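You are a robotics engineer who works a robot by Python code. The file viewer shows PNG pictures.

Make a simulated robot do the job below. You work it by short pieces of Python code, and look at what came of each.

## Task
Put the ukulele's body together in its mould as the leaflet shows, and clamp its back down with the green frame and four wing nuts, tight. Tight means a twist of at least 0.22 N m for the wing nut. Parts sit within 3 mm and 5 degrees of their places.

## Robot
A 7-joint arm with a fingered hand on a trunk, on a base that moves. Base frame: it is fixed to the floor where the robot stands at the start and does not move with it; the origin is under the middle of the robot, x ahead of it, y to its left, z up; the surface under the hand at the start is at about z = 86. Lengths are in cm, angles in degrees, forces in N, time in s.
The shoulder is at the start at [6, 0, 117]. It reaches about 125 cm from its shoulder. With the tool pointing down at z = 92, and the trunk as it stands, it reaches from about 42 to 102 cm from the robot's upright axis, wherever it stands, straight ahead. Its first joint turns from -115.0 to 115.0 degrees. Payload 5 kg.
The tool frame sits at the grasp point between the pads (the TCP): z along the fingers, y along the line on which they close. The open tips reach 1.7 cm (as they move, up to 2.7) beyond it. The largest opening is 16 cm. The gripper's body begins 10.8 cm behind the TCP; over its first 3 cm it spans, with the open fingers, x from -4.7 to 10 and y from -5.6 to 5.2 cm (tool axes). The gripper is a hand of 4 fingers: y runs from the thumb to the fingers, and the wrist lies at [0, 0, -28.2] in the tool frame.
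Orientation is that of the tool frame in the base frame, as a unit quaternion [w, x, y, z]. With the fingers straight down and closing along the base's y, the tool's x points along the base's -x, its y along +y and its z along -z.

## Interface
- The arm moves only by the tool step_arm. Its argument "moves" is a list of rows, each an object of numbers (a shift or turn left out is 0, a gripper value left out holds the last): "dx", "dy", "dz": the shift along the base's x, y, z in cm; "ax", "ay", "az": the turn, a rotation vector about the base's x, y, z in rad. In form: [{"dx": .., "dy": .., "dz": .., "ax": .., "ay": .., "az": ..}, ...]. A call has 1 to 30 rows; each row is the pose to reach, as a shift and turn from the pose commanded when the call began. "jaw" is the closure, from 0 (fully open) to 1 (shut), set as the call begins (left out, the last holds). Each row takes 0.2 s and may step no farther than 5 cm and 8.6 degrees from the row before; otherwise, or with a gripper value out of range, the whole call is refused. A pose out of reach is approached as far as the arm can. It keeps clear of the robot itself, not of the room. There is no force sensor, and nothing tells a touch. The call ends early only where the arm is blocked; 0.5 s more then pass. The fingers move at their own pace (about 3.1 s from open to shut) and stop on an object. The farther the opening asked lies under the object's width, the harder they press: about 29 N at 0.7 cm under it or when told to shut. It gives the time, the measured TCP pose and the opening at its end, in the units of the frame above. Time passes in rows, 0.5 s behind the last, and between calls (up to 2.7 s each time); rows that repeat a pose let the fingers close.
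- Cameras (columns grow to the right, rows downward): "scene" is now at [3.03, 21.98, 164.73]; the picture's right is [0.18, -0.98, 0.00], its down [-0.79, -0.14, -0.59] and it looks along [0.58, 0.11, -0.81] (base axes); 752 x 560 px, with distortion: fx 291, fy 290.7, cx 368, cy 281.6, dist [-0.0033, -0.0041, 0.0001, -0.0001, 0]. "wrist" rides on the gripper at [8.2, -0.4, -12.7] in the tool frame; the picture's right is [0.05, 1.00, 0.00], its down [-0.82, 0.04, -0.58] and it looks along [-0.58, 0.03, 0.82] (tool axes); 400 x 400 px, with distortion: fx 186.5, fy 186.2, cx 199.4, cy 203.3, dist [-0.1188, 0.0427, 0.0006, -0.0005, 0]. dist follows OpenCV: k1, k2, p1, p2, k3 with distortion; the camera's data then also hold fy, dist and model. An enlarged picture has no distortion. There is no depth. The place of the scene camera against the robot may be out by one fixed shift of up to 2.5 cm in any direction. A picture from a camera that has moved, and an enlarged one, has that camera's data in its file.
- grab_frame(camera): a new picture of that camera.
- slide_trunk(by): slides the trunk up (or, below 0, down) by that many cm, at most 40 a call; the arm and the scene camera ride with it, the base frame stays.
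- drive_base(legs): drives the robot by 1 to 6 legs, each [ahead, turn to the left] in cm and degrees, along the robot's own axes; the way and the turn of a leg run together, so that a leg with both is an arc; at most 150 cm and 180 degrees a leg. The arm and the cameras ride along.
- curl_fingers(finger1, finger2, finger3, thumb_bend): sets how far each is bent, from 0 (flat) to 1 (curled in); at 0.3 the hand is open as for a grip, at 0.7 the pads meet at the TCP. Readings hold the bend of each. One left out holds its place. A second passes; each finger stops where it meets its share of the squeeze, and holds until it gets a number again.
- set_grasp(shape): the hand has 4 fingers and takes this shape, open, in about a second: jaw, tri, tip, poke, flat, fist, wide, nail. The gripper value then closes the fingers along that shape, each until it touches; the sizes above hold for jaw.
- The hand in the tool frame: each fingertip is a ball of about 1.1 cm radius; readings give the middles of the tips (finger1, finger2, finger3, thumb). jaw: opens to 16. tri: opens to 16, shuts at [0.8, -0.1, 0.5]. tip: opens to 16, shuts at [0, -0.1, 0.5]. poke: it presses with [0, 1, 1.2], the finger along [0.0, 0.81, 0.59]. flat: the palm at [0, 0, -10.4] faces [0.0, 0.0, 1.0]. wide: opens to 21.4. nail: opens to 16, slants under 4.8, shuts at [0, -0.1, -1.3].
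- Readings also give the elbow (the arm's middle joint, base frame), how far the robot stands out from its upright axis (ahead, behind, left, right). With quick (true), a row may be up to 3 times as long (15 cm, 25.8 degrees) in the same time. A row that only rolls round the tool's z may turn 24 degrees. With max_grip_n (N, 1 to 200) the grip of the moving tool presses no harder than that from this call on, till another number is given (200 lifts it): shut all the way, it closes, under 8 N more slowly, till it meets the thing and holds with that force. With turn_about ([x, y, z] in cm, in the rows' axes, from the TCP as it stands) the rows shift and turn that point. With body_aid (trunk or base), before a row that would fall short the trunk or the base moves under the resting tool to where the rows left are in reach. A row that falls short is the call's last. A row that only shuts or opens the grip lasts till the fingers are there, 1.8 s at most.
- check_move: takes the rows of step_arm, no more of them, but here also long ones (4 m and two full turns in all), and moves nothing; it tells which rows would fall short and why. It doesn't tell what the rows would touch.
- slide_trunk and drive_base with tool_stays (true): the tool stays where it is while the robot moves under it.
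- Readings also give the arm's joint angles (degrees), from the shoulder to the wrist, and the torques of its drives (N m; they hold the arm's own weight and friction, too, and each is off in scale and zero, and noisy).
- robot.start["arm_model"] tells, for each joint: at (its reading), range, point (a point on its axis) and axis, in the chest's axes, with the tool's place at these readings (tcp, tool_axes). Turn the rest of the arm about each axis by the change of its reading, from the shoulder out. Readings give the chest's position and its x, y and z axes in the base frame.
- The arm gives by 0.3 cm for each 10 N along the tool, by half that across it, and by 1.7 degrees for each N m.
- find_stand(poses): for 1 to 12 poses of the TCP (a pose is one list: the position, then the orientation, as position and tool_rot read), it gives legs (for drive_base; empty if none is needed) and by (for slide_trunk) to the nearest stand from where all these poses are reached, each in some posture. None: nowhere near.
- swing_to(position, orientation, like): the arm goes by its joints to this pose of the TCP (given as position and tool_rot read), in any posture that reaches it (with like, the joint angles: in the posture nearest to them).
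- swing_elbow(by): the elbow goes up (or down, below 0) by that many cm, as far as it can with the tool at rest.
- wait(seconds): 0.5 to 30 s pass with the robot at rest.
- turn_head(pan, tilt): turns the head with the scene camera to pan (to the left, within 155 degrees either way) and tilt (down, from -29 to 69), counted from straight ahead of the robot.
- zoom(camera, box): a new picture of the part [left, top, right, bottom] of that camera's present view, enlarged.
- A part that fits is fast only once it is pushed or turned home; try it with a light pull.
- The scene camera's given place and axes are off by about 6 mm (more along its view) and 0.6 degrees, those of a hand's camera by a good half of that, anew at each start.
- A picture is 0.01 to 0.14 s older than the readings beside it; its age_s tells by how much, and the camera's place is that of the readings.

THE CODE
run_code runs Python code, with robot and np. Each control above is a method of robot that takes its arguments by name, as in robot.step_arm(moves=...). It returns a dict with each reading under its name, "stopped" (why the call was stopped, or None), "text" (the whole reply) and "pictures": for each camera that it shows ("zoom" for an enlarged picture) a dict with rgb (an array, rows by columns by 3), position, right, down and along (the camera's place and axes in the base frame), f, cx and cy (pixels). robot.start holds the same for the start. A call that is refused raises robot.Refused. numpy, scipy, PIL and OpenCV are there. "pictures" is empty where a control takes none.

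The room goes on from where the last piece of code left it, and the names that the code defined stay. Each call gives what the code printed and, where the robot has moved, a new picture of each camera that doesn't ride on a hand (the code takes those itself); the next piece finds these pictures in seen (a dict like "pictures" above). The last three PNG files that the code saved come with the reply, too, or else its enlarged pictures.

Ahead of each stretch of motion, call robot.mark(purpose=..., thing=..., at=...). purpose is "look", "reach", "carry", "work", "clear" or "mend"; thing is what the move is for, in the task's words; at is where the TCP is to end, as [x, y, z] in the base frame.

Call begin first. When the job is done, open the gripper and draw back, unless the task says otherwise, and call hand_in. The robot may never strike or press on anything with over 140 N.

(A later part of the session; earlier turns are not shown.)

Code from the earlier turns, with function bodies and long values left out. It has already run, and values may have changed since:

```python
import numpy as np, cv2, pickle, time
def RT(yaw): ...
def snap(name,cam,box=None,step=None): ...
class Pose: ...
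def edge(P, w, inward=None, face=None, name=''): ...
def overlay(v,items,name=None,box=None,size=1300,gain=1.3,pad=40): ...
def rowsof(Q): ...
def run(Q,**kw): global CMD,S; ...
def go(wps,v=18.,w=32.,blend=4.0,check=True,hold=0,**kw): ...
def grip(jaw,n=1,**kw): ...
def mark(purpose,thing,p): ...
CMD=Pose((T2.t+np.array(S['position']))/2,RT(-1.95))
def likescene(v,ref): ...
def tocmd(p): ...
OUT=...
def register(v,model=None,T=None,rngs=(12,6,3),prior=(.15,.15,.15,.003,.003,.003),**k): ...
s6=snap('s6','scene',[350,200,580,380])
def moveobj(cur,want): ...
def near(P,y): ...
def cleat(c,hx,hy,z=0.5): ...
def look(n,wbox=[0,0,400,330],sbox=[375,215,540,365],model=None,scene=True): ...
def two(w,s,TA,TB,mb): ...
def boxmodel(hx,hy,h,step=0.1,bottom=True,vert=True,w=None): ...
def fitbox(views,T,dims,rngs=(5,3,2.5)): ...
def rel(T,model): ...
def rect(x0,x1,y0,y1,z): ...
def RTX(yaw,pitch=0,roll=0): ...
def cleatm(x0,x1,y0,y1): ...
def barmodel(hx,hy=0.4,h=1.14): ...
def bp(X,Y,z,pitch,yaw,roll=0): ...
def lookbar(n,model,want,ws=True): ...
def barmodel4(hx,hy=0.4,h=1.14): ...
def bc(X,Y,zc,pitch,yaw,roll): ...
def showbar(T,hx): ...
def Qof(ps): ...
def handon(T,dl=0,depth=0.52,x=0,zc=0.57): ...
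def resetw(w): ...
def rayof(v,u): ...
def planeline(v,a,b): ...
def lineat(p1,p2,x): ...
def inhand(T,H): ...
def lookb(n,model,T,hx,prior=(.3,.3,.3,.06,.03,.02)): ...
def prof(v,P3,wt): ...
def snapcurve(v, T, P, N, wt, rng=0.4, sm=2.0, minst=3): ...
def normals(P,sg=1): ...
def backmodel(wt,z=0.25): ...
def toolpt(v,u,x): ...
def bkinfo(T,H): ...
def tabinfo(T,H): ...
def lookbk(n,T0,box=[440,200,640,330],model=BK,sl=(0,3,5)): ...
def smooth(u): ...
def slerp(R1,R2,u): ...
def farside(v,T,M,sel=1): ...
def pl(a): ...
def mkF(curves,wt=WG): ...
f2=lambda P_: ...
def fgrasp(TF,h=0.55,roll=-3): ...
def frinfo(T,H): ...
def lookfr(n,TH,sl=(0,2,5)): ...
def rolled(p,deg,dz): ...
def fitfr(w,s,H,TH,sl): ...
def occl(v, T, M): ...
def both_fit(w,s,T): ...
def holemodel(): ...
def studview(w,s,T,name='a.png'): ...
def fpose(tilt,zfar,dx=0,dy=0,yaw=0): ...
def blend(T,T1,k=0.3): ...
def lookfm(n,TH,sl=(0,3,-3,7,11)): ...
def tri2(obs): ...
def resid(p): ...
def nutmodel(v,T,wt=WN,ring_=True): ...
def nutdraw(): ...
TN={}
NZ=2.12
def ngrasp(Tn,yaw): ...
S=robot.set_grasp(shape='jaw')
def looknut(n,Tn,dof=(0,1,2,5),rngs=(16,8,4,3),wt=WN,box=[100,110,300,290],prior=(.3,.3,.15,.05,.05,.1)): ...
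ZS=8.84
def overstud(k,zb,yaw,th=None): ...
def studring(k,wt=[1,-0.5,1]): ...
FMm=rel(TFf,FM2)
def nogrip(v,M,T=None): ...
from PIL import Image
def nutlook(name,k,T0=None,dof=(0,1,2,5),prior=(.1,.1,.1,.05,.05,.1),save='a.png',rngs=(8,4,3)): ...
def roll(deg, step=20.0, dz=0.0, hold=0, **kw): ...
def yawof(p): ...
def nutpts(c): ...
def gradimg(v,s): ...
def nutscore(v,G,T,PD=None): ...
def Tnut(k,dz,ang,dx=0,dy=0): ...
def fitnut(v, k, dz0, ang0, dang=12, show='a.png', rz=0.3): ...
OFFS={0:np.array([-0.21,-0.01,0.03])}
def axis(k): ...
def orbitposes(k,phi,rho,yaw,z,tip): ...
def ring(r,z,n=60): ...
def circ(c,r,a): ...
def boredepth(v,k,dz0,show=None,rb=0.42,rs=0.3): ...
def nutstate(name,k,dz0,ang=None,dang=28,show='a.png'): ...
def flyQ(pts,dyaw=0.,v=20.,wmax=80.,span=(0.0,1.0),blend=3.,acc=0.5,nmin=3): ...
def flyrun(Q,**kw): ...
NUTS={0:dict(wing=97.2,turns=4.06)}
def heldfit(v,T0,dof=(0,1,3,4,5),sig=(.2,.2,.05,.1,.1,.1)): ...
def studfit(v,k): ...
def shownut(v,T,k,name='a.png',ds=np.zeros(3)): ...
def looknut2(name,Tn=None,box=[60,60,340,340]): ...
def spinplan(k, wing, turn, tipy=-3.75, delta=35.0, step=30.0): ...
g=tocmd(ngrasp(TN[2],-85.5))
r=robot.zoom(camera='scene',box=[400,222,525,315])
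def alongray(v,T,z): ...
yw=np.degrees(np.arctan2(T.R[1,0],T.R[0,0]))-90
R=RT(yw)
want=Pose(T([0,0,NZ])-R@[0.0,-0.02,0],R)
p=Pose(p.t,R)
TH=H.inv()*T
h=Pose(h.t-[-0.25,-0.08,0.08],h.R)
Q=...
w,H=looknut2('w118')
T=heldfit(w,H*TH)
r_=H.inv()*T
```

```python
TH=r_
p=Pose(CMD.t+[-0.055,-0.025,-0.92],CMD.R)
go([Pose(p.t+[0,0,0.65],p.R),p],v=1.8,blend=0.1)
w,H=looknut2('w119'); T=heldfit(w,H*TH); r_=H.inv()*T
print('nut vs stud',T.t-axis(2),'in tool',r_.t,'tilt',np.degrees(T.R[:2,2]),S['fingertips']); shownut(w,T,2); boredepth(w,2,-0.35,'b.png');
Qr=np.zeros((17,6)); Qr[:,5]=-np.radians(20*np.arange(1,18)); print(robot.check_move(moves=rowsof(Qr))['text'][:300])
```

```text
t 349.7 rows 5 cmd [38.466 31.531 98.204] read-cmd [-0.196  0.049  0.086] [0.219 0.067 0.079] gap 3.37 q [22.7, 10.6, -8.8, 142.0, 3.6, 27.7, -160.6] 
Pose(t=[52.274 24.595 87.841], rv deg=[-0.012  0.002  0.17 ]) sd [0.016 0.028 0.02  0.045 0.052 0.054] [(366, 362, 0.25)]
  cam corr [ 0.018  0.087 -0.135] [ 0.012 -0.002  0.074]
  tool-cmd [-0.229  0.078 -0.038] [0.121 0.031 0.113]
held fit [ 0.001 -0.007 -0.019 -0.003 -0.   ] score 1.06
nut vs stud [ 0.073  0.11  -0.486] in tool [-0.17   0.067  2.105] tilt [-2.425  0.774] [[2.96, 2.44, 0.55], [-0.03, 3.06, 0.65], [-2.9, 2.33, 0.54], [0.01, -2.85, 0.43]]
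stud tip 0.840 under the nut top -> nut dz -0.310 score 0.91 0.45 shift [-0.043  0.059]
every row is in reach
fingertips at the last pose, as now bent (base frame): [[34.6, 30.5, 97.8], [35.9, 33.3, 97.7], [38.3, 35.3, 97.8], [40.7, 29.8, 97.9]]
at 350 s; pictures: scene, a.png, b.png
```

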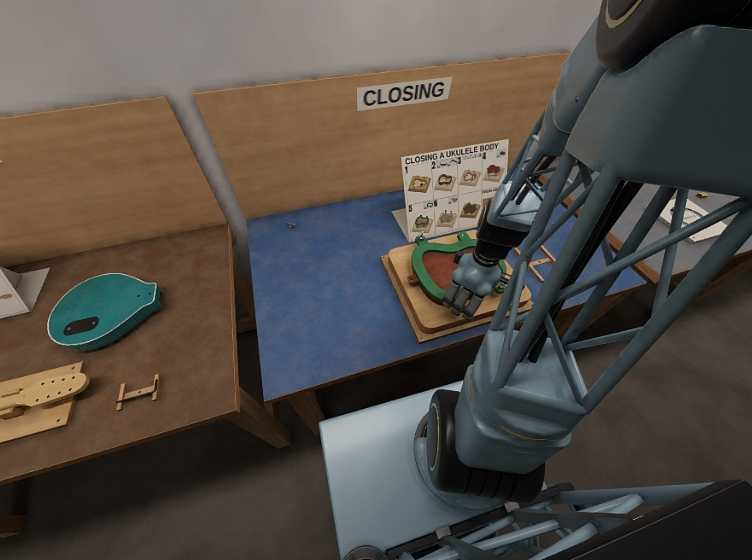

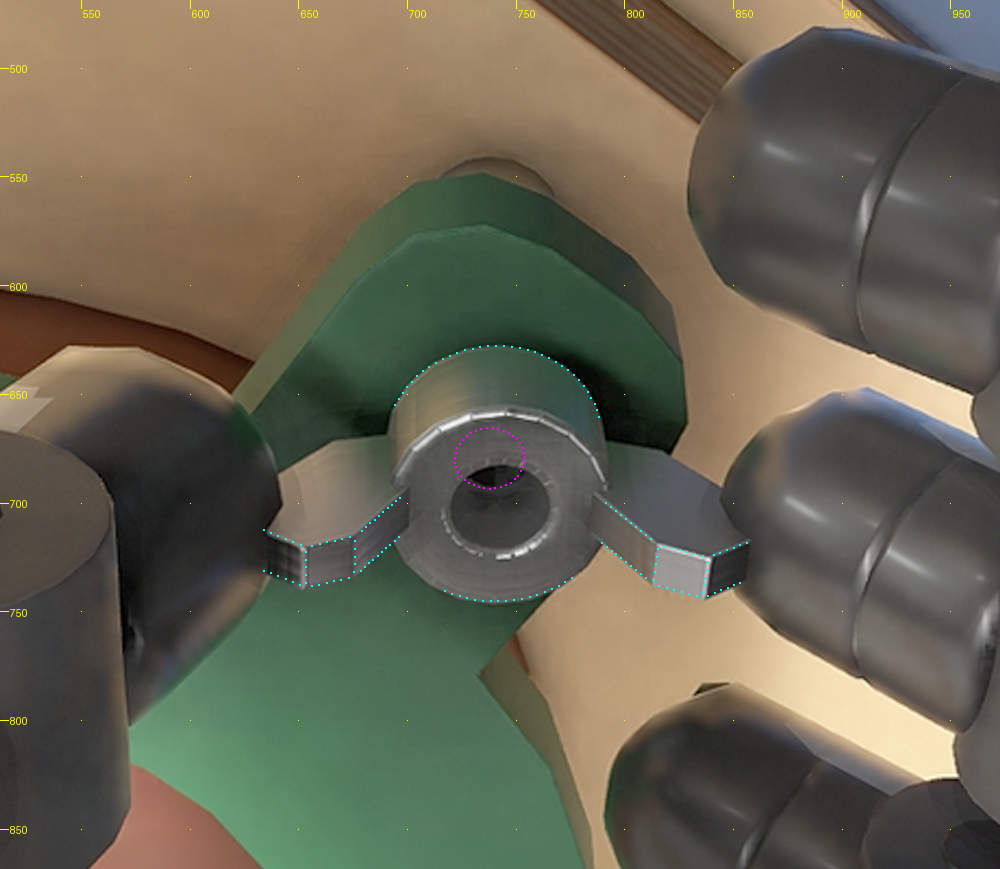

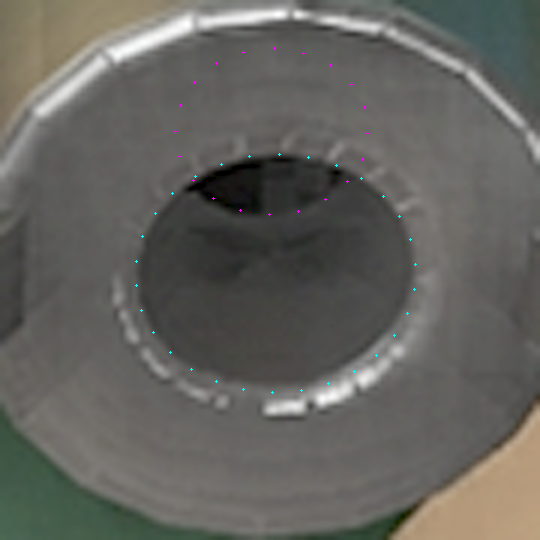

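```python
def startturn(deg,pre,dz,step=20.):
    n=int(np.ceil(deg/step)); Q=np.zeros((n+1,6)); Q[:,:3]=pre; a=np.arange(n+1)/n; Q[:,5]=-np.radians(deg)*a; Q[:,2]+=dz*a; return run(Q)
NUTS[2]=dict(start=np.degrees(np.arctan2(T.R[1,0],T.R[0,0]))); print(NUTS[2])
mark('work','wing nut 3',Pose(CMD.t+[0,0,-0.19],CMD.R))
startturn(340,[-0.01,-0.05,-0.08],-0.11)
w,H,Tn,dzn,an=nutstate('w120',2,-0.47); boredepth(w,2,-0.47,'b.png');
```

```text
{'start': np.float64(123.70793549532713)}
t 353.8 rows 18 cmd [38.456 31.481 98.014] read-cmd [-0.116 -0.071  0.246] [-0.102 -0.052 -0.255] gap 3.12 q [-37.7, 41.6, -83.4, 142.0, 59.0, 50.4, 124.2] 
yaw 54.0 J7 124.2 tau7 0.2 tips [0.02, 2.68, 0.69] [0.07, -2.68, 0.33] [60.0, -360.0]
Pose(t=[52.302 24.724 87.75 ], rv deg=[0.029 0.092 0.331]) sd [0.017 0.022 0.012 0.048 0.044 0.046] [(318, 281, 0.17)]
  cam corr [-0.046  0.03  -0.073] [-0.028 -0.092 -0.087]
  tool-cmd [-0.215 -0.064  0.106] [-0.079 -0.118 -0.215]
nut dz -0.423 side -0.043 wing 122.4 (vs hand y -21.4) in tool [-0.202  0.169  1.996] score 0.965
stud tip 0.760 under the nut top -> nut dz -0.390 score 0.66 0.45 shift [-0.009  0.033]
at 354 s; pictures: scene, a.png, b.png
```

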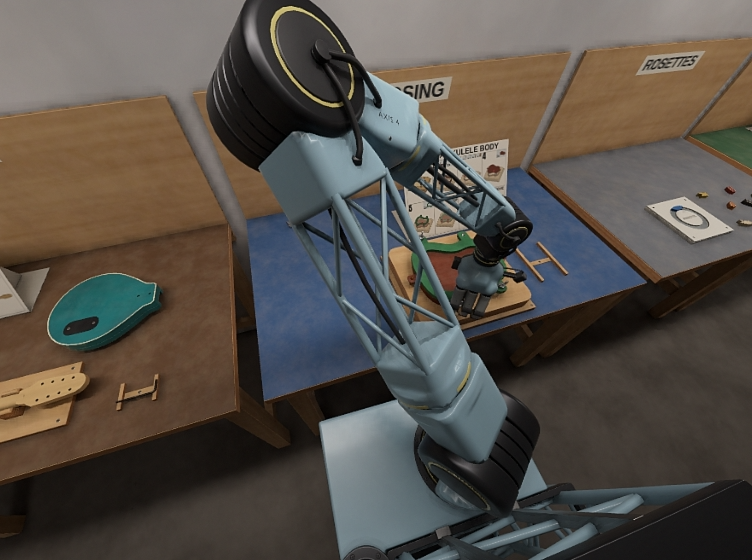

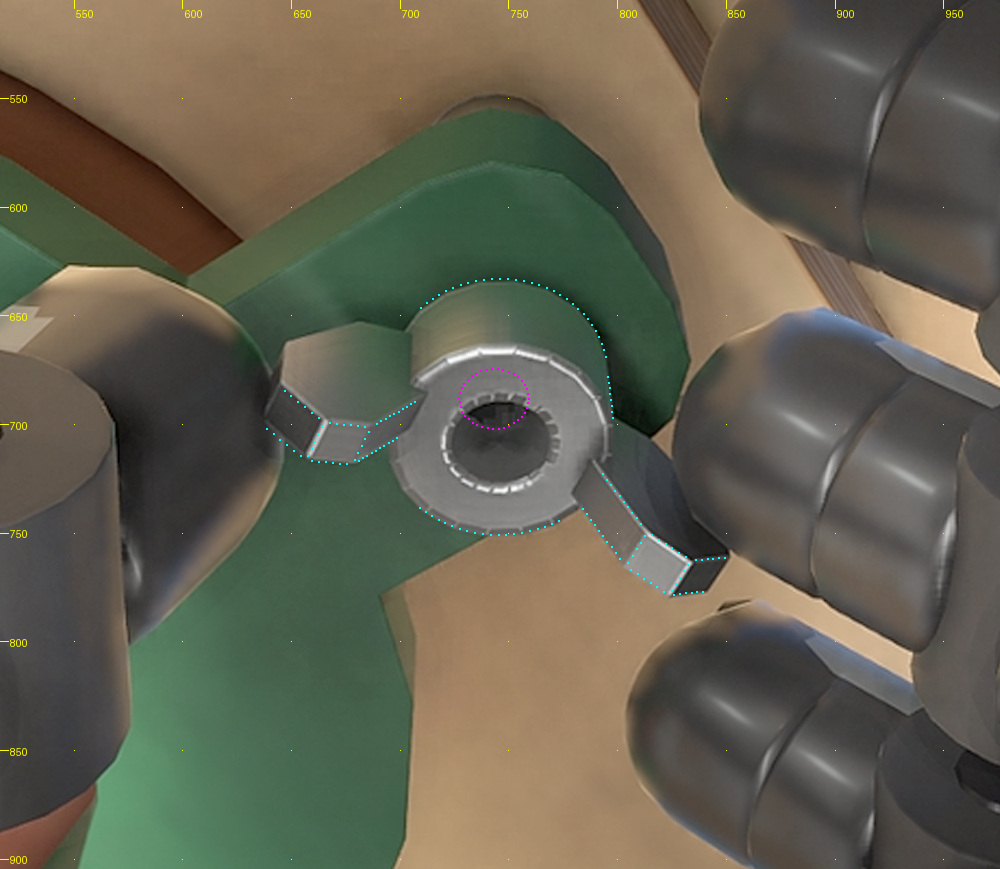

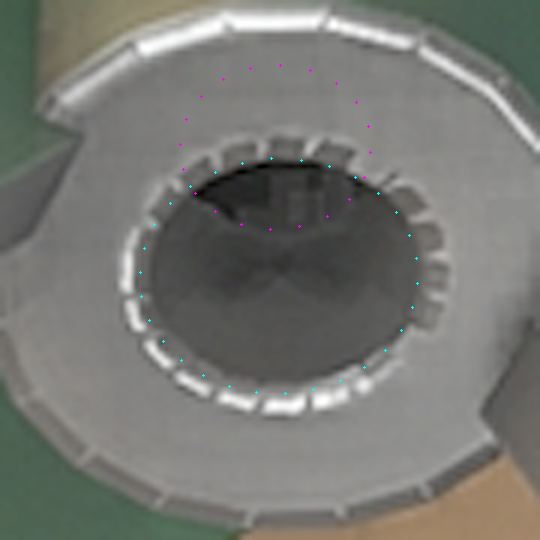

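```python
mark('work','wing nut 3',Pose(CMD.t+[0,0.15,0],CMD.R))
startturn(50,[-0.01,0.15,0.0],0.0,step=12.5)
w,H,Tn,dzn,an=nutstate('w121',2,-0.43,ang=yawof(CMD)+90-20); boredepth(w,2,-0.43,'b.png');
```

```text
t 355.3 rows 5 cmd [38.446 31.631 98.014] read-cmd [-0.086  0.019 -0.024] [ 0.008 -0.229 -0.331] gap 3.1 q [-38.9, 51.9, -88.7, 142.2, 65.4, 60.3, 168.1] 
yaw 4.0 J7 168.1 tau7 -0.08 tips [-0.01, 2.51, 0.62] [-0.05, -2.68, 0.42] [10.0, -360.0]
Pose(t=[52.282 24.629 87.681], rv deg=[-0.022  0.009  0.417]) sd [0.013 0.022 0.018 0.041 0.037 0.032] [(429, 389, 0.24)]
  cam corr [0.027 0.144 0.025] [ 0.022 -0.009 -0.173]
  tool-cmd [-0.153  0.088  0.067] [ 0.026 -0.124 -0.338]
nut dz -0.421 side -0.047 wing 66.1 (vs hand y -27.6) in tool [ 0.039 -0.016  1.954] score 1.173
stud tip 0.725 under the nut top -> nut dz -0.425 score 1.39 0.45 shift [-0.009  0.048]
at 355 s; pictures: scene, a.png, b.png
```

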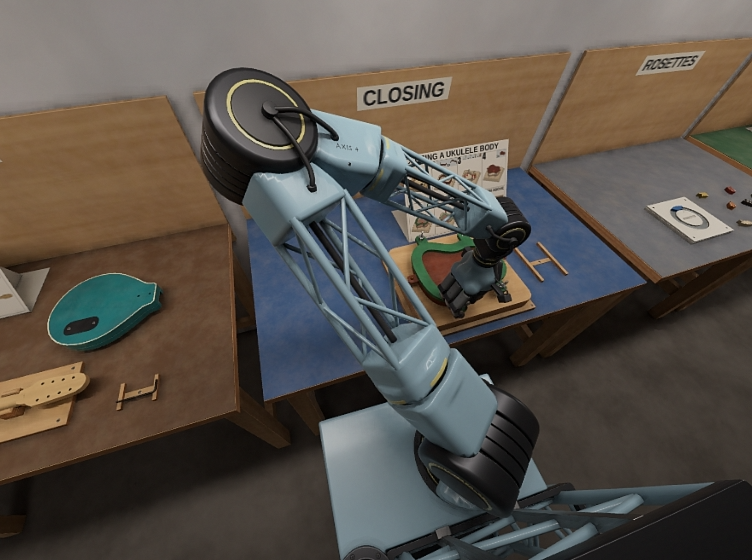

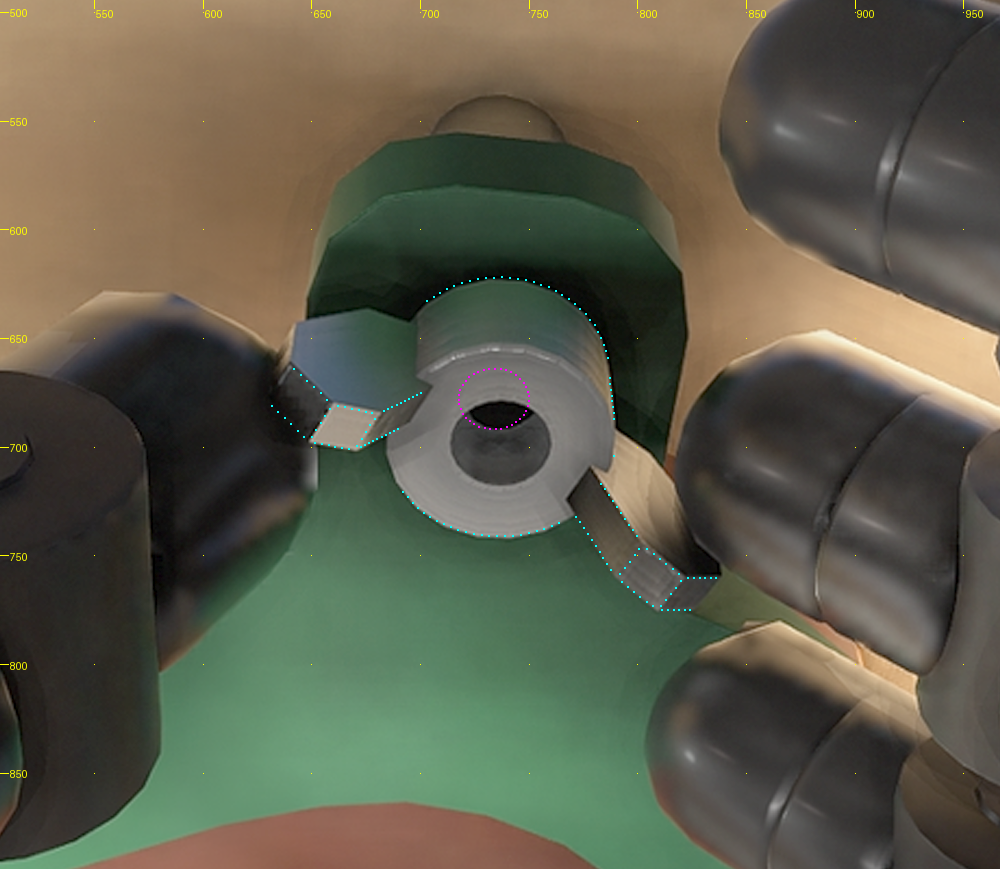

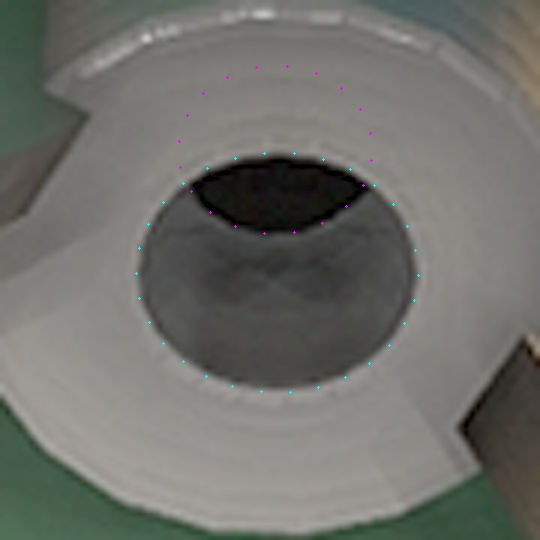

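```python
OFFS[2]=np.array([-0.19,0.04,0.05])
y0=yawof(CMD); phi0=y0-90
for ntot,tot in ((29,800),):
    d=np.r_[0,0,20+(tot-20)*np.arange(0,ntot-2)/(ntot-3)]; rho=np.r_[3.7,2.95,2.45,np.full(ntot-3,2.3)]
    yaw=y0+np.r_[0,0,4+8.4*np.arange(0,ntot-2)]; z=CMD.t[2]+0.1-0.07*d/360
    ps=orbitposes(2,phi0-d,rho,yaw,z,[0,-3.7]); ps[0]=Pose(CMD.t+[0,0,0.05],CMD.R)
    Q=Qof(ps); Q[:,3:]=0; Q[:,5]=np.radians(yaw-y0)
    print(yaw[-1],(phi0-d[-1]-(yaw[-1]-90))%360,np.hypot(*(np.array([p.t[:2] for p in ps])-[6.2,52.4]).T).round(1))
    print(robot.check_move(moves=rowsof(Q))['text'][:400])
```

```text
226.4 57.60000000000002 [38.4 37.9 36.7 35.  33.7 32.8 32.6 33.1 34.1 35.3 36.4 37.3 37.7 37.6 37.1 36.4 35.8 35.6 36.  37.  38.5 40.2 41.8 42.9 43.4 43.2 42.5 41.5 40.5]
would fall short: row 5, 6, 7, 8, 9 (row 5: joint 4 at its end (1 is at the shoulder); short by 0.9 cm and 5.0 degrees; another posture of the arm reaches the last pose; with body_aid the robot looks for a place from which the rows are in reach)
fingertips at the last pose, as now bent (base frame): [[42.7, 28.9, 97.4], [40.6, 26.8, 97.4], [38.6, 24.5, 97.4], [36.8, 30.4, 97.6]]
at 355 s; pictures: scene
```

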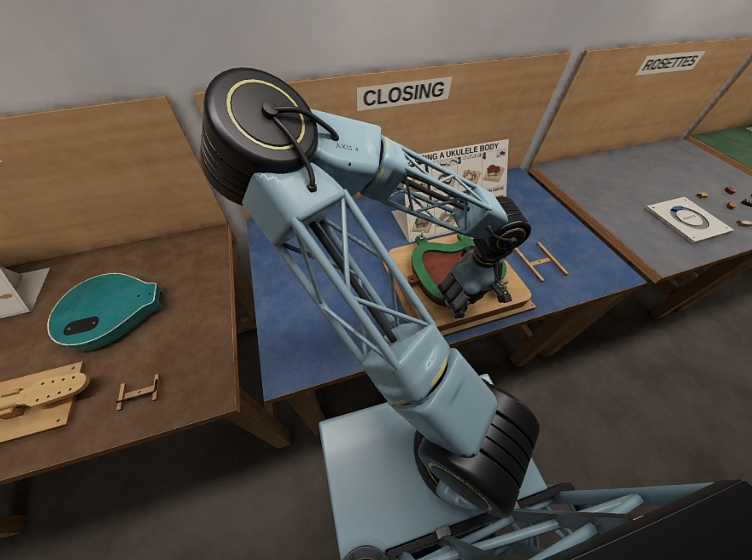

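```python
y1=yawof(CMD)+200; phi0=y1-90; tot=990; n=29
d=np.r_[4,22+(tot-22)*np.arange(0,n-1)/(n-2)]; rho=np.r_[2.9,2.45,np.full(n-2,2.35)]; z=CMD.t[2]+0.1-0.07*d/360
ps=orbitposes(2,phi0-d,rho,y1,z,[0,-3.7])
Qr=np.zeros((9,6)); Qr[:,5]=np.radians(200*np.arange(1,10)/9); Qr[:,2]=0.1*np.arange(1,10)/9
Qc=Qof(ps); Qc[:,3:]=0; Qc[:,5]=np.radians(200)
print(robot.check_move(moves=rowsof(np.vstack([Qr,Qc[:21]])))['text'][:100])
mark('work','wing nut 3',ps[-1])
run(Qr,jaw=0.675)
run(Qof(ps))
print(S['fingertips'],S['joint angles'])
w,H=looknut2('w122'); Tn,dzn,an=fitnut(w,2,-0.76,phi0-tot-46,dang=24); boredepth(w,2,-0.76,'b.png'); print('turned',(66.1-an)/360)
```

```text
every row is in reach
fingertips at the last pose, as now bent (base frame): [[42.1, 28.9, 97.4], [3
t 357.6 rows 9 cmd [38.446 31.631 98.114] read-cmd [-0.166 -0.151  0.066] [-0.136  0.088  0.486] gap 5.26 q [-16.5, 16.0, -51.5, 142.2, 25.2, 30.1, 7.6] 
t 363.9 rows 29 cmd [37.813 27.278 97.922] read-cmd [-0.223 -0.088 -0.002] [-0.112 -0.024  0.013] gap 5.05 q [-8.2, 18.2, -49.4, 139.7, 27.2, 31.0, 0.5] 
[[3.01, 3.67, 0.64], [0.03, 3.62, 0.61], [-3.04, 3.71, 0.55], [0.01, -3.62, 0.43]] [-8.2, 18.2, -49.4, 139.7, 27.2, 31.0, 0.5]
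Pose(t=[52.279 24.751 87.759], rv deg=[-0.003  0.078  0.166]) sd [0.02  0.026 0.018 0.089 0.071 0.036] [(201, 199, 0.22)]
  cam corr [-0.024 -0.048 -0.061] [ 0.003 -0.078  0.077]
  tool-cmd [-0.255 -0.146 -0.02 ] [-0.053 -0.089  0.084]
nut dz -0.784 side 0.043 wing -916.3 (vs hand y 49.6) in tool [ 2.509 -3.881  2.135] score 0.832
stud tip 0.410 under the nut top -> nut dz -0.740 score 1.66 0.32 shift [-0.034  0.041]
turned 2.728865639157269
at 365 s; pictures: scene, a.png, b.png
```

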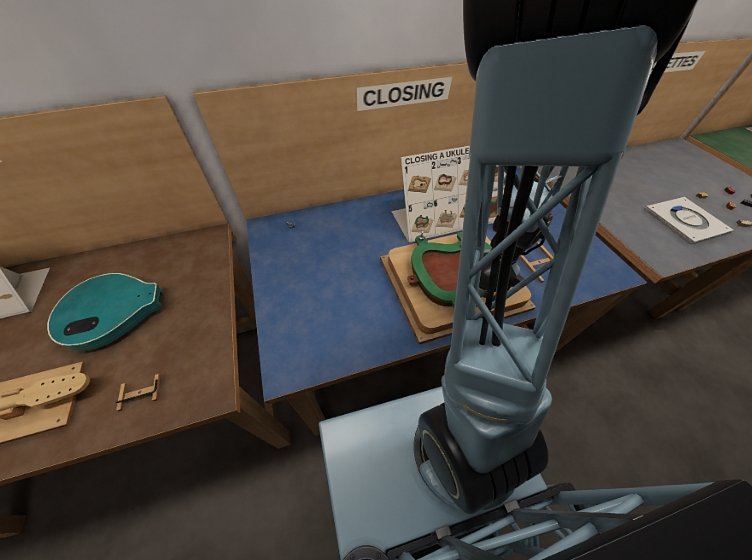

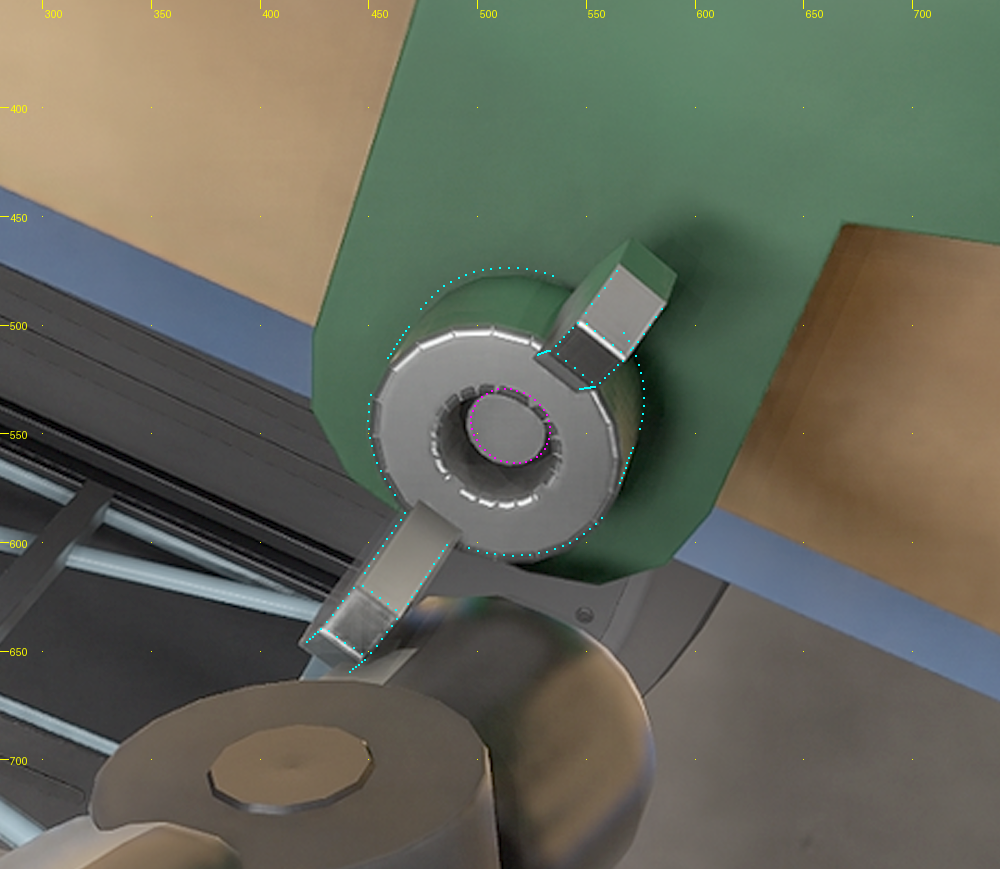

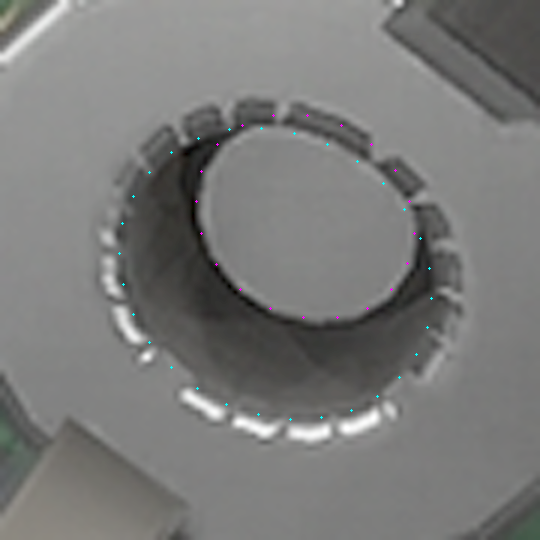

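```python
d=990+225*np.arange(1,8)/7
ps=orbitposes(2,phi0-d,2.35,y1,CMD.t[2]-0.04*np.arange(1,8)/7,[0,-3.7])
mark('work','wing nut 3',ps[-1])
run(Qof(ps)); print(S['fingertips'])
g=tocmd(ngrasp(TN[3],-41.3)); g.t[2]-=0.08
Q=flyQ([CMD.t+[0,0,5.5],[g.t[0]-11,g.t[1]-8.5,102.0],g.t+[0,0,3]],dyaw=318.7-y1,v=19,wmax=42,span=(0.12,0.88),blend=[3,6],acc=1.0)
mark('reach','wing nut 4',g)
flyrun(Q)
print(yawof(CMD),S['joint angles'],S['fingertips'])
w,T,H=looknut('123',TN[3]); print(T.t,TN[3].t,np.degrees(np.arctan2(T.R[1,0],T.R[0,0])))
r=robot.zoom(camera='scene',box=[400,222,525,315]); Image.fromarray(r['pictures']['zoom']['rgb']).resize((1300,968),Image.LANCZOS).save('b.png')
```

```text
t 366.6 rows 7 cmd [42.154 27.392 97.882] read-cmd [-0.074  0.158  0.048] [-0.024  0.112  0.013] gap 5.27 q [-9.7, 21.5, -47.8, 135.2, 29.3, 33.5, 3.0] 
[[3.01, 3.67, 0.64], [0.03, 3.62, 0.61], [-3.04, 3.71, 0.55], [0.05, -3.93, 0.39]]
rows 26 max step 3.76 7.3
t 372.3 rows 26 cmd [96.56  72.968 90.871] read-cmd [-0.03   0.112 -0.051] [-0.    -0.    -0.281] gap 5.2 q [-19.1, 69.3, -12.9, 41.5, 12.8, 70.2, -40.3] 
-41.300000000000004 [-19.1, 69.3, -12.9, 41.5, 12.8, 70.2, -40.3] [[3.01, 3.67, 0.64], [0.03, 3.62, 0.61], [-3.04, 3.71, 0.55], [0.01, -3.79, 0.42]]
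Pose(t=[96.178 72.949 85.817], rv deg=[ 0.     0.    48.633]) sd [0.03  0.024 0.074 0.    0.    0.233] [(127, 127, 0.26)]
nut base in tool [ 0.149 -0.171  5.081] axis [-0. -0.] wing dir 0.1
[96.178 72.949 85.817] [96.304 72.833 85.901] 48.6333281681091
at 372 s; pictures: scene, a.png, b.png
```

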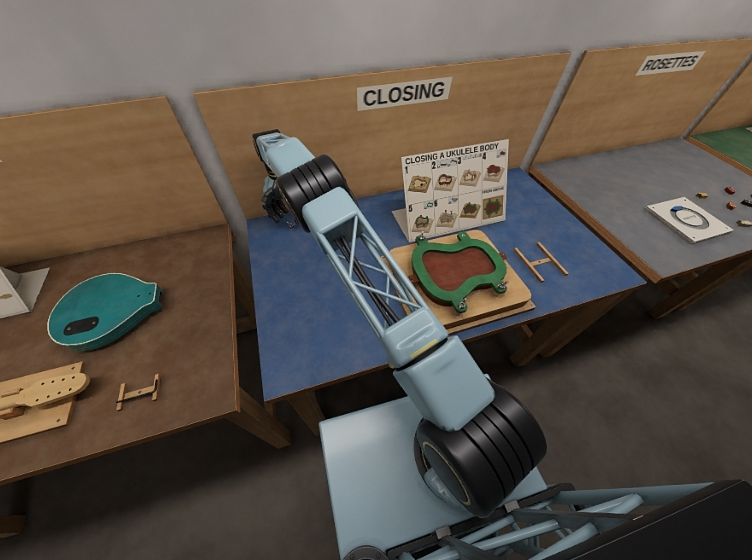

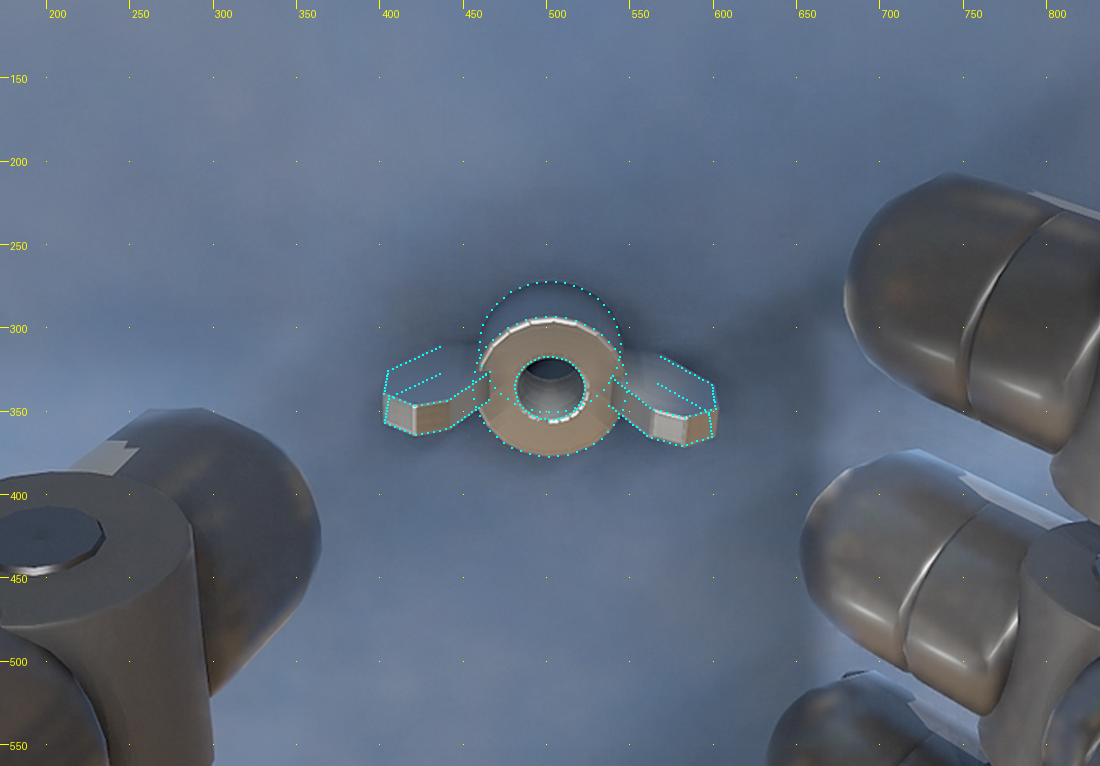

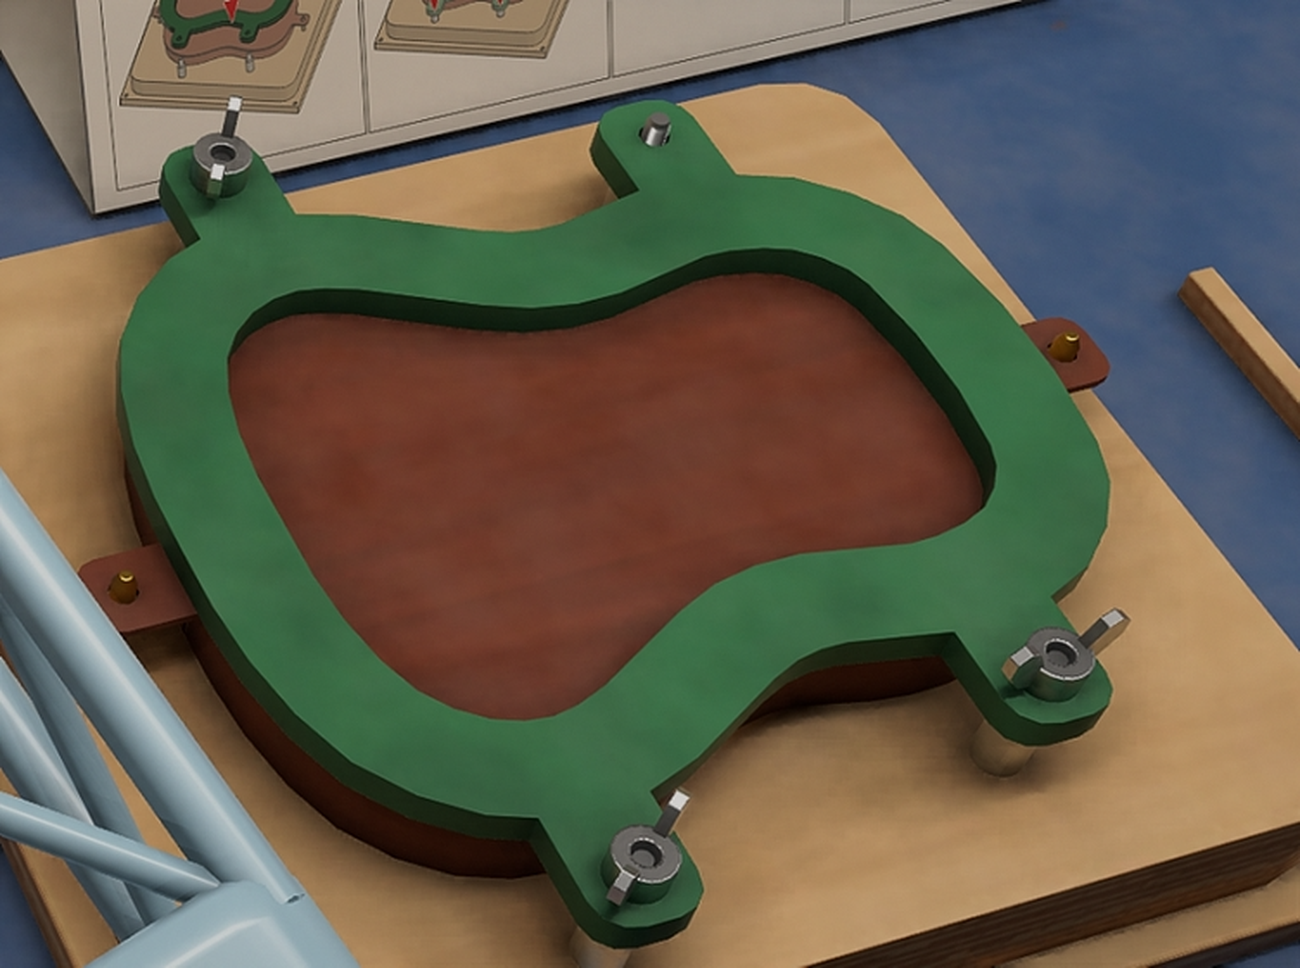

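```python
def scenenuts(name,ks,guess):
    s=snap(name,'scene',[365,205,560,365]); 
    try: likescene(s,s6)
    except Exception as e: print(e)
    register(s,OUT+FMm,rngs=(10,5,3),prior=(.3,.3,.3,.003,.003,.003))
    out={}
    for k in ks:
        G=gradimg(s,0.9); best=[]
        for a in np.arange(guess[k]-40,guess[k]+40,1.5):
            PD=nutpts(Tnut(k,-0.83,a).inv()(s.pos))
            for dx in (-.1,-.05,0,.05,.1):
                for dy in (-.1,-.05,0,.05,.1): best.append((nutscore(s,G,Tnut(k,-0.83,a,dx,dy),PD),a,dx,dy))
        b=max(best); print(k,np.round(b,2)); out[k]=b[1]
    overlay(s,[(Tnut(k,-0.83,out[k]),[edge(nutpts(Tnut(k,-0.83,out[k]).inv()(s.pos))[0][::3],[1,1,1])]) for k in ks],'b.png',size=1400)
    return s,out
try:
    s,WG=scenenuts('s124',[0,1,2],{0:97,1:148,2:124})
except Exception as e: print('scene fit failed',repr(e))
T=alongray(w,T,0.5*(T.t[2]+85.9))
yw=np.degrees(np.arctan2(T.R[1,0],T.R[0,0]))-90
R=RT(yw); want=Pose(T([0,0,NZ])-R@[0.04,-0.04,0],R); p=moveobj(H,want); p=Pose(p.t,R); print(p.t)
mark('reach','wing nut 4',p)
go([Pose(p.t+[0,0,1.2],R),p],v=8,blend=0.6)
grip(0.81,5,max_grip_n=8)
print(S['fingertips'])
w,T,H=looknut('125',T); TH=H.inv()*T; print(T.t)
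```

```text
Pose(t=[52.231 24.74  87.83 ], rv deg=[0.229 0.047 0.231]) sd [0.048 0.042 0.05  0.029 0.032 0.024] [(1160, 1065, 0.25)]
  cam corr [-0.01   0.273 -0.344] [-0.229 -0.047  0.013]
0 [ 1.05 97.5  -0.05  0.1 ]
1 [  1.12 147.    -0.1    0.05]
2 [  1.07 124.5   -0.05   0.1 ]
[96.377 72.954 87.951]
t 373.3 rows 3 cmd [96.377 72.954 87.951] read-cmd [-0.087 -0.044 -0.081] [-0.    -0.    -0.215] gap 5.2 q [-19.1, 70.6, -12.6, 42.6, 12.7, 67.8, -40.4] 
t 375.1 rows 5 cmd [96.377 72.954 87.951] read-cmd [-0.097 -0.064 -0.051] [-0.    -0.    -0.215] gap 3.42 q [-19.1, 70.5, -12.6, 42.7, 12.7, 67.7, -40.4] 
tips [[2.98, 2.49, 0.43], [0.05, 3.14, 0.67], [-2.98, 2.4, 0.54], [0.04, -2.83, 0.44]] bend [0.63, 0.6, 0.64, 0.62]
[[2.98, 2.49, 0.43], [0.05, 3.14, 0.67], [-2.98, 2.4, 0.54], [0.04, -2.83, 0.44]]
Pose(t=[96.332 72.999 85.872], rv deg=[ 0.     0.    49.879]) sd [0.029 0.022 0.058 0.    0.    0.237] [(123, 114, 0.27)]
nut base in tool [-0.028  0.188  2.106] axis [-0. -0.] wing dir 1.4
[96.332 72.999 85.872]
at 375 s; pictures: scene, b.png, a.png
```

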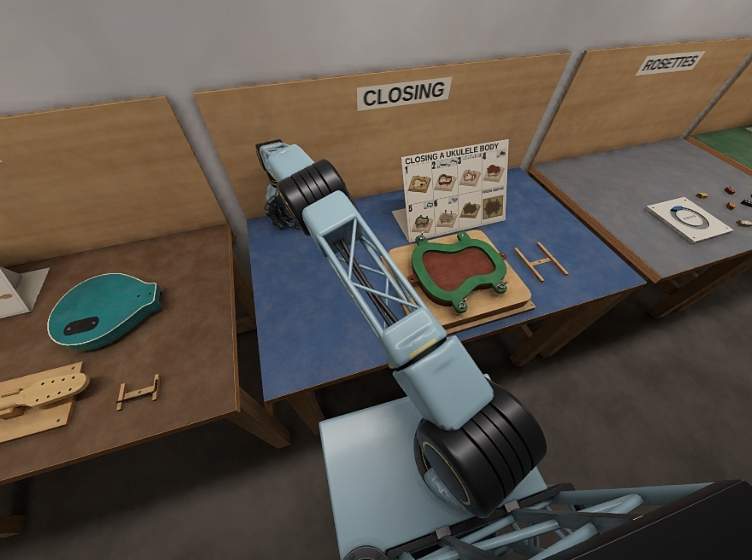

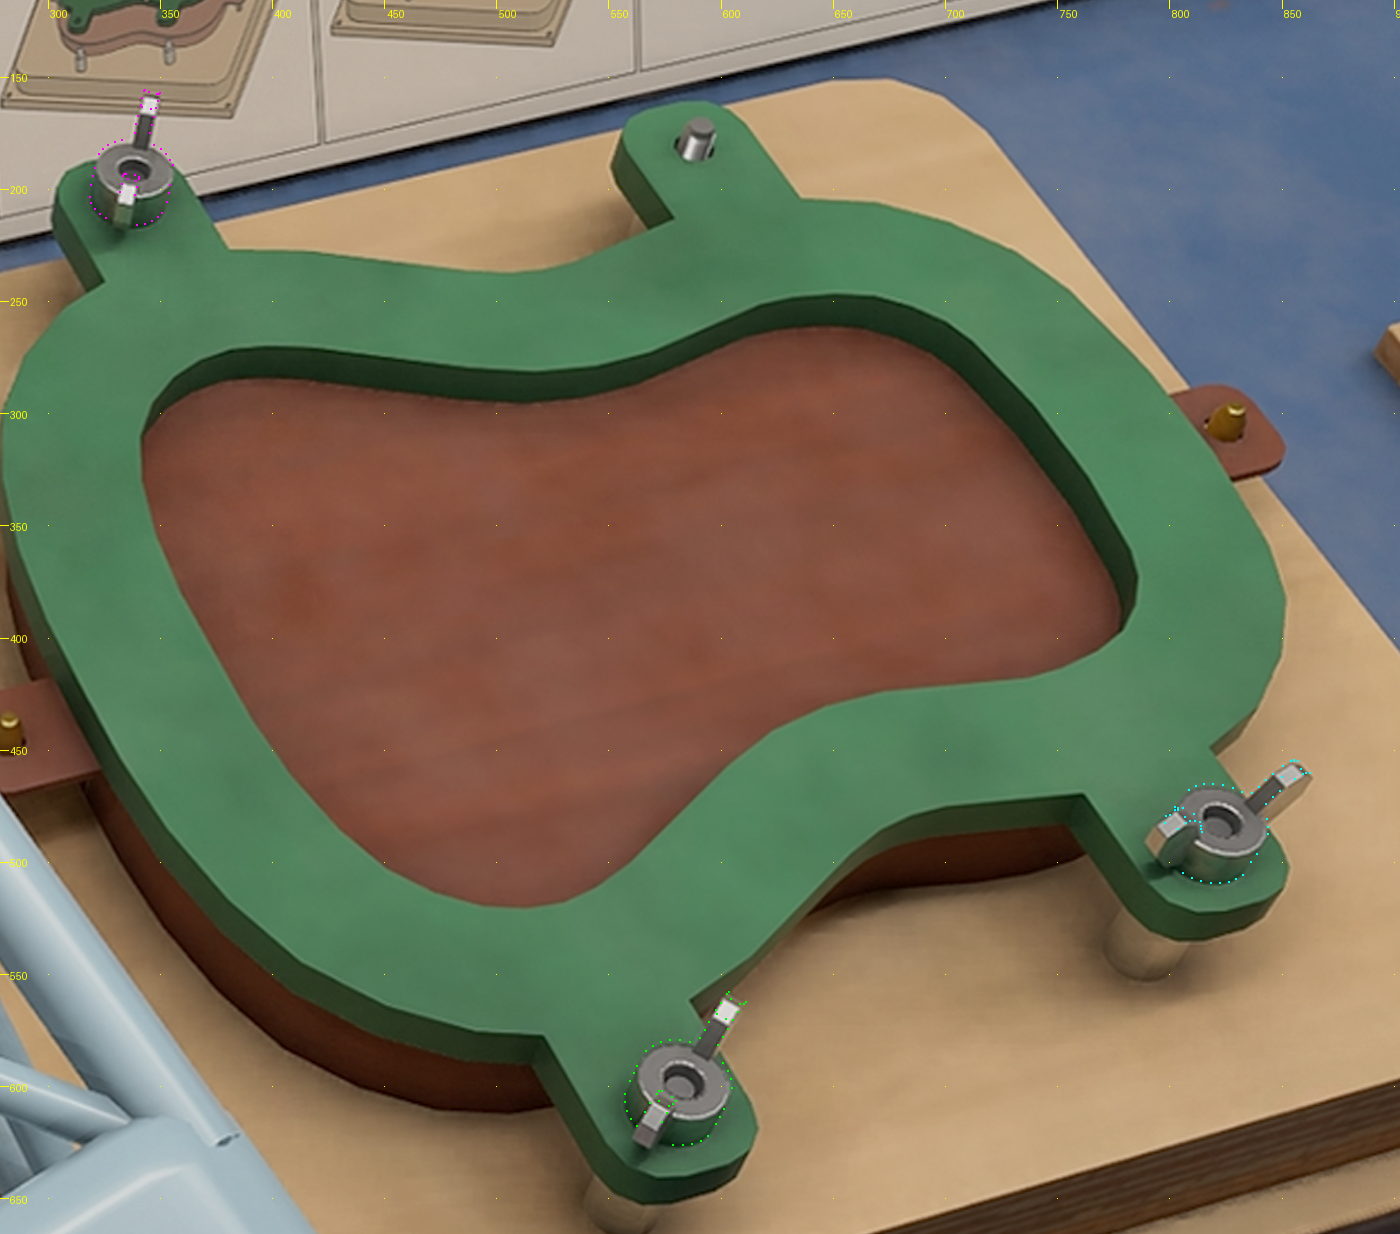

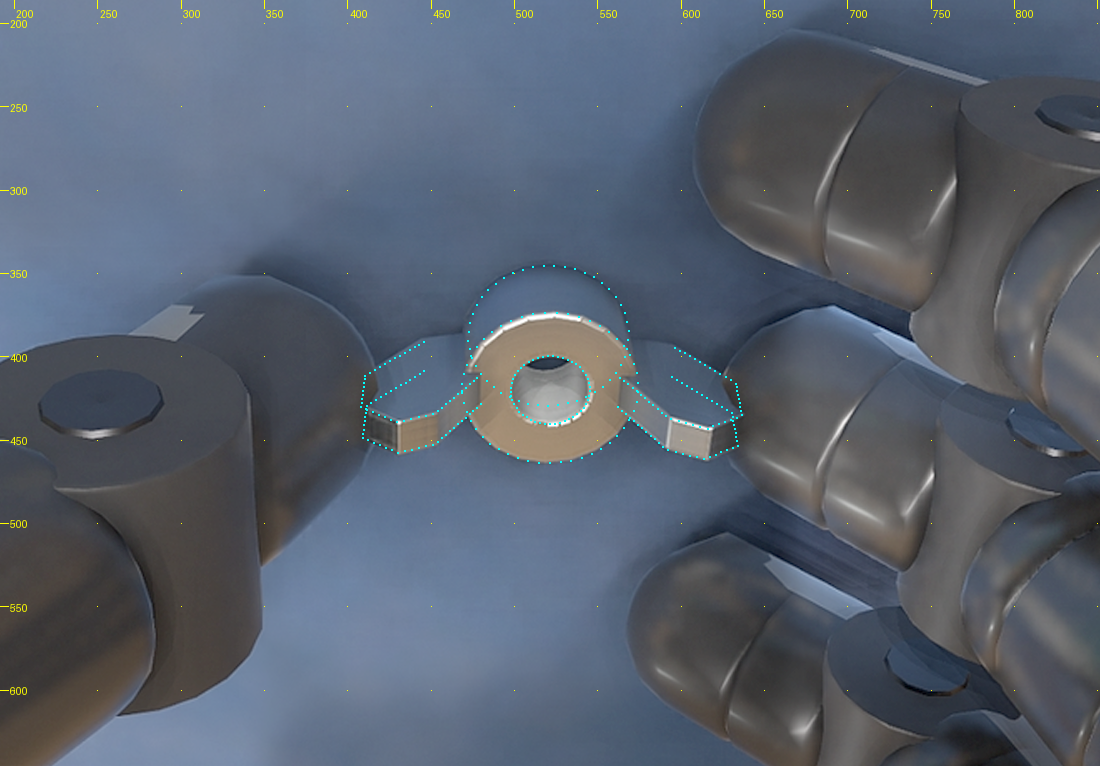

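```python
h=overstud(3,ZS+0.55,36); h=Pose(h.t-[-0.26,-0.07,0.08],h.R); print(h.t)
Q=flyQ([CMD.t+[0,0,7],[h.t[0]+2.5,38,102.8],h.t+[0,0,3.3],h.t],dyaw=36-yawof(CMD),v=19,wmax=42,span=(0.12,0.85),blend=[3,10,2.5],acc=1.1)
print(np.c_[Q[-12:,:3]+CMD.t].round(1))
mark('carry','wing nut 4',tocmd(overstud(3,ZS-0.35,36)))
flyrun(Q)
print(S['fingertips'],S['joint angles'],S["joints allow a turn about the tool's z of"])
w,H=looknut2('w126'); T=heldfit(w,H*TH); r_=H.inv()*T
print('nut vs stud',T.t-axis(3),'in tool',r_.t,'tilt',np.degrees(T.R[:2,2])); shownut(w,T,3)
```

```text
[64.174 17.184 99.123]
[[ 71.5  43.5 101.5]
 [ 69.5  40.4 102. ]
 [ 67.9  37.1 102.4]
 [ 66.6  33.6 102.6]
 [ 65.8  30.1 102.6]
 [ 65.3  26.4 102.6]
 [ 64.8  22.8 102.5]
 [ 64.4  19.5 102.5]
 [ 64.2  17.3 101.4]
 [ 64.2  17.2  99.9]
 [ 64.2  17.2  99.2]
 [ 64.2  17.2  99.1]]
rows 26 max step 3.68 5.1
t 380.6 rows 26 cmd [64.174 17.184 99.123] read-cmd [-0.024  0.066 -0.093] [ 0.109  0.035 -0.362] gap 3.39 q [28.7, 34.1, -0.7, 99.5, 0.5, 46.5, -157.3] 
[[3.0, 2.4, 0.48], [0.05, 3.14, 0.67], [-2.98, 2.4, 0.54], [0.04, -2.83, 0.44]] [28.7, 34.1, -0.7, 99.5, 0.5, 46.5, -157.3] [360.0, -60.0]
Pose(t=[52.294 24.63  87.668], rv deg=[0.117 0.081 0.507]) sd [0.025 0.029 0.022 0.086 0.08  0.06 ] [(129, 127, 0.21)]
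  cam corr [-0.093  0.11   0.073] [-0.117 -0.081 -0.263]
  tool-cmd [-0.205  0.041  0.077] [-0.063 -0.064 -0.444]
held fit [-0.001 -0.01  -0.011  0.042 -0.025] score 1.11
nut vs stud [0.12  0.072 0.548] in tool [-0.057  0.122  2.104] tilt [-2.     1.621]
at 381 s; pictures: scene, a.png
```

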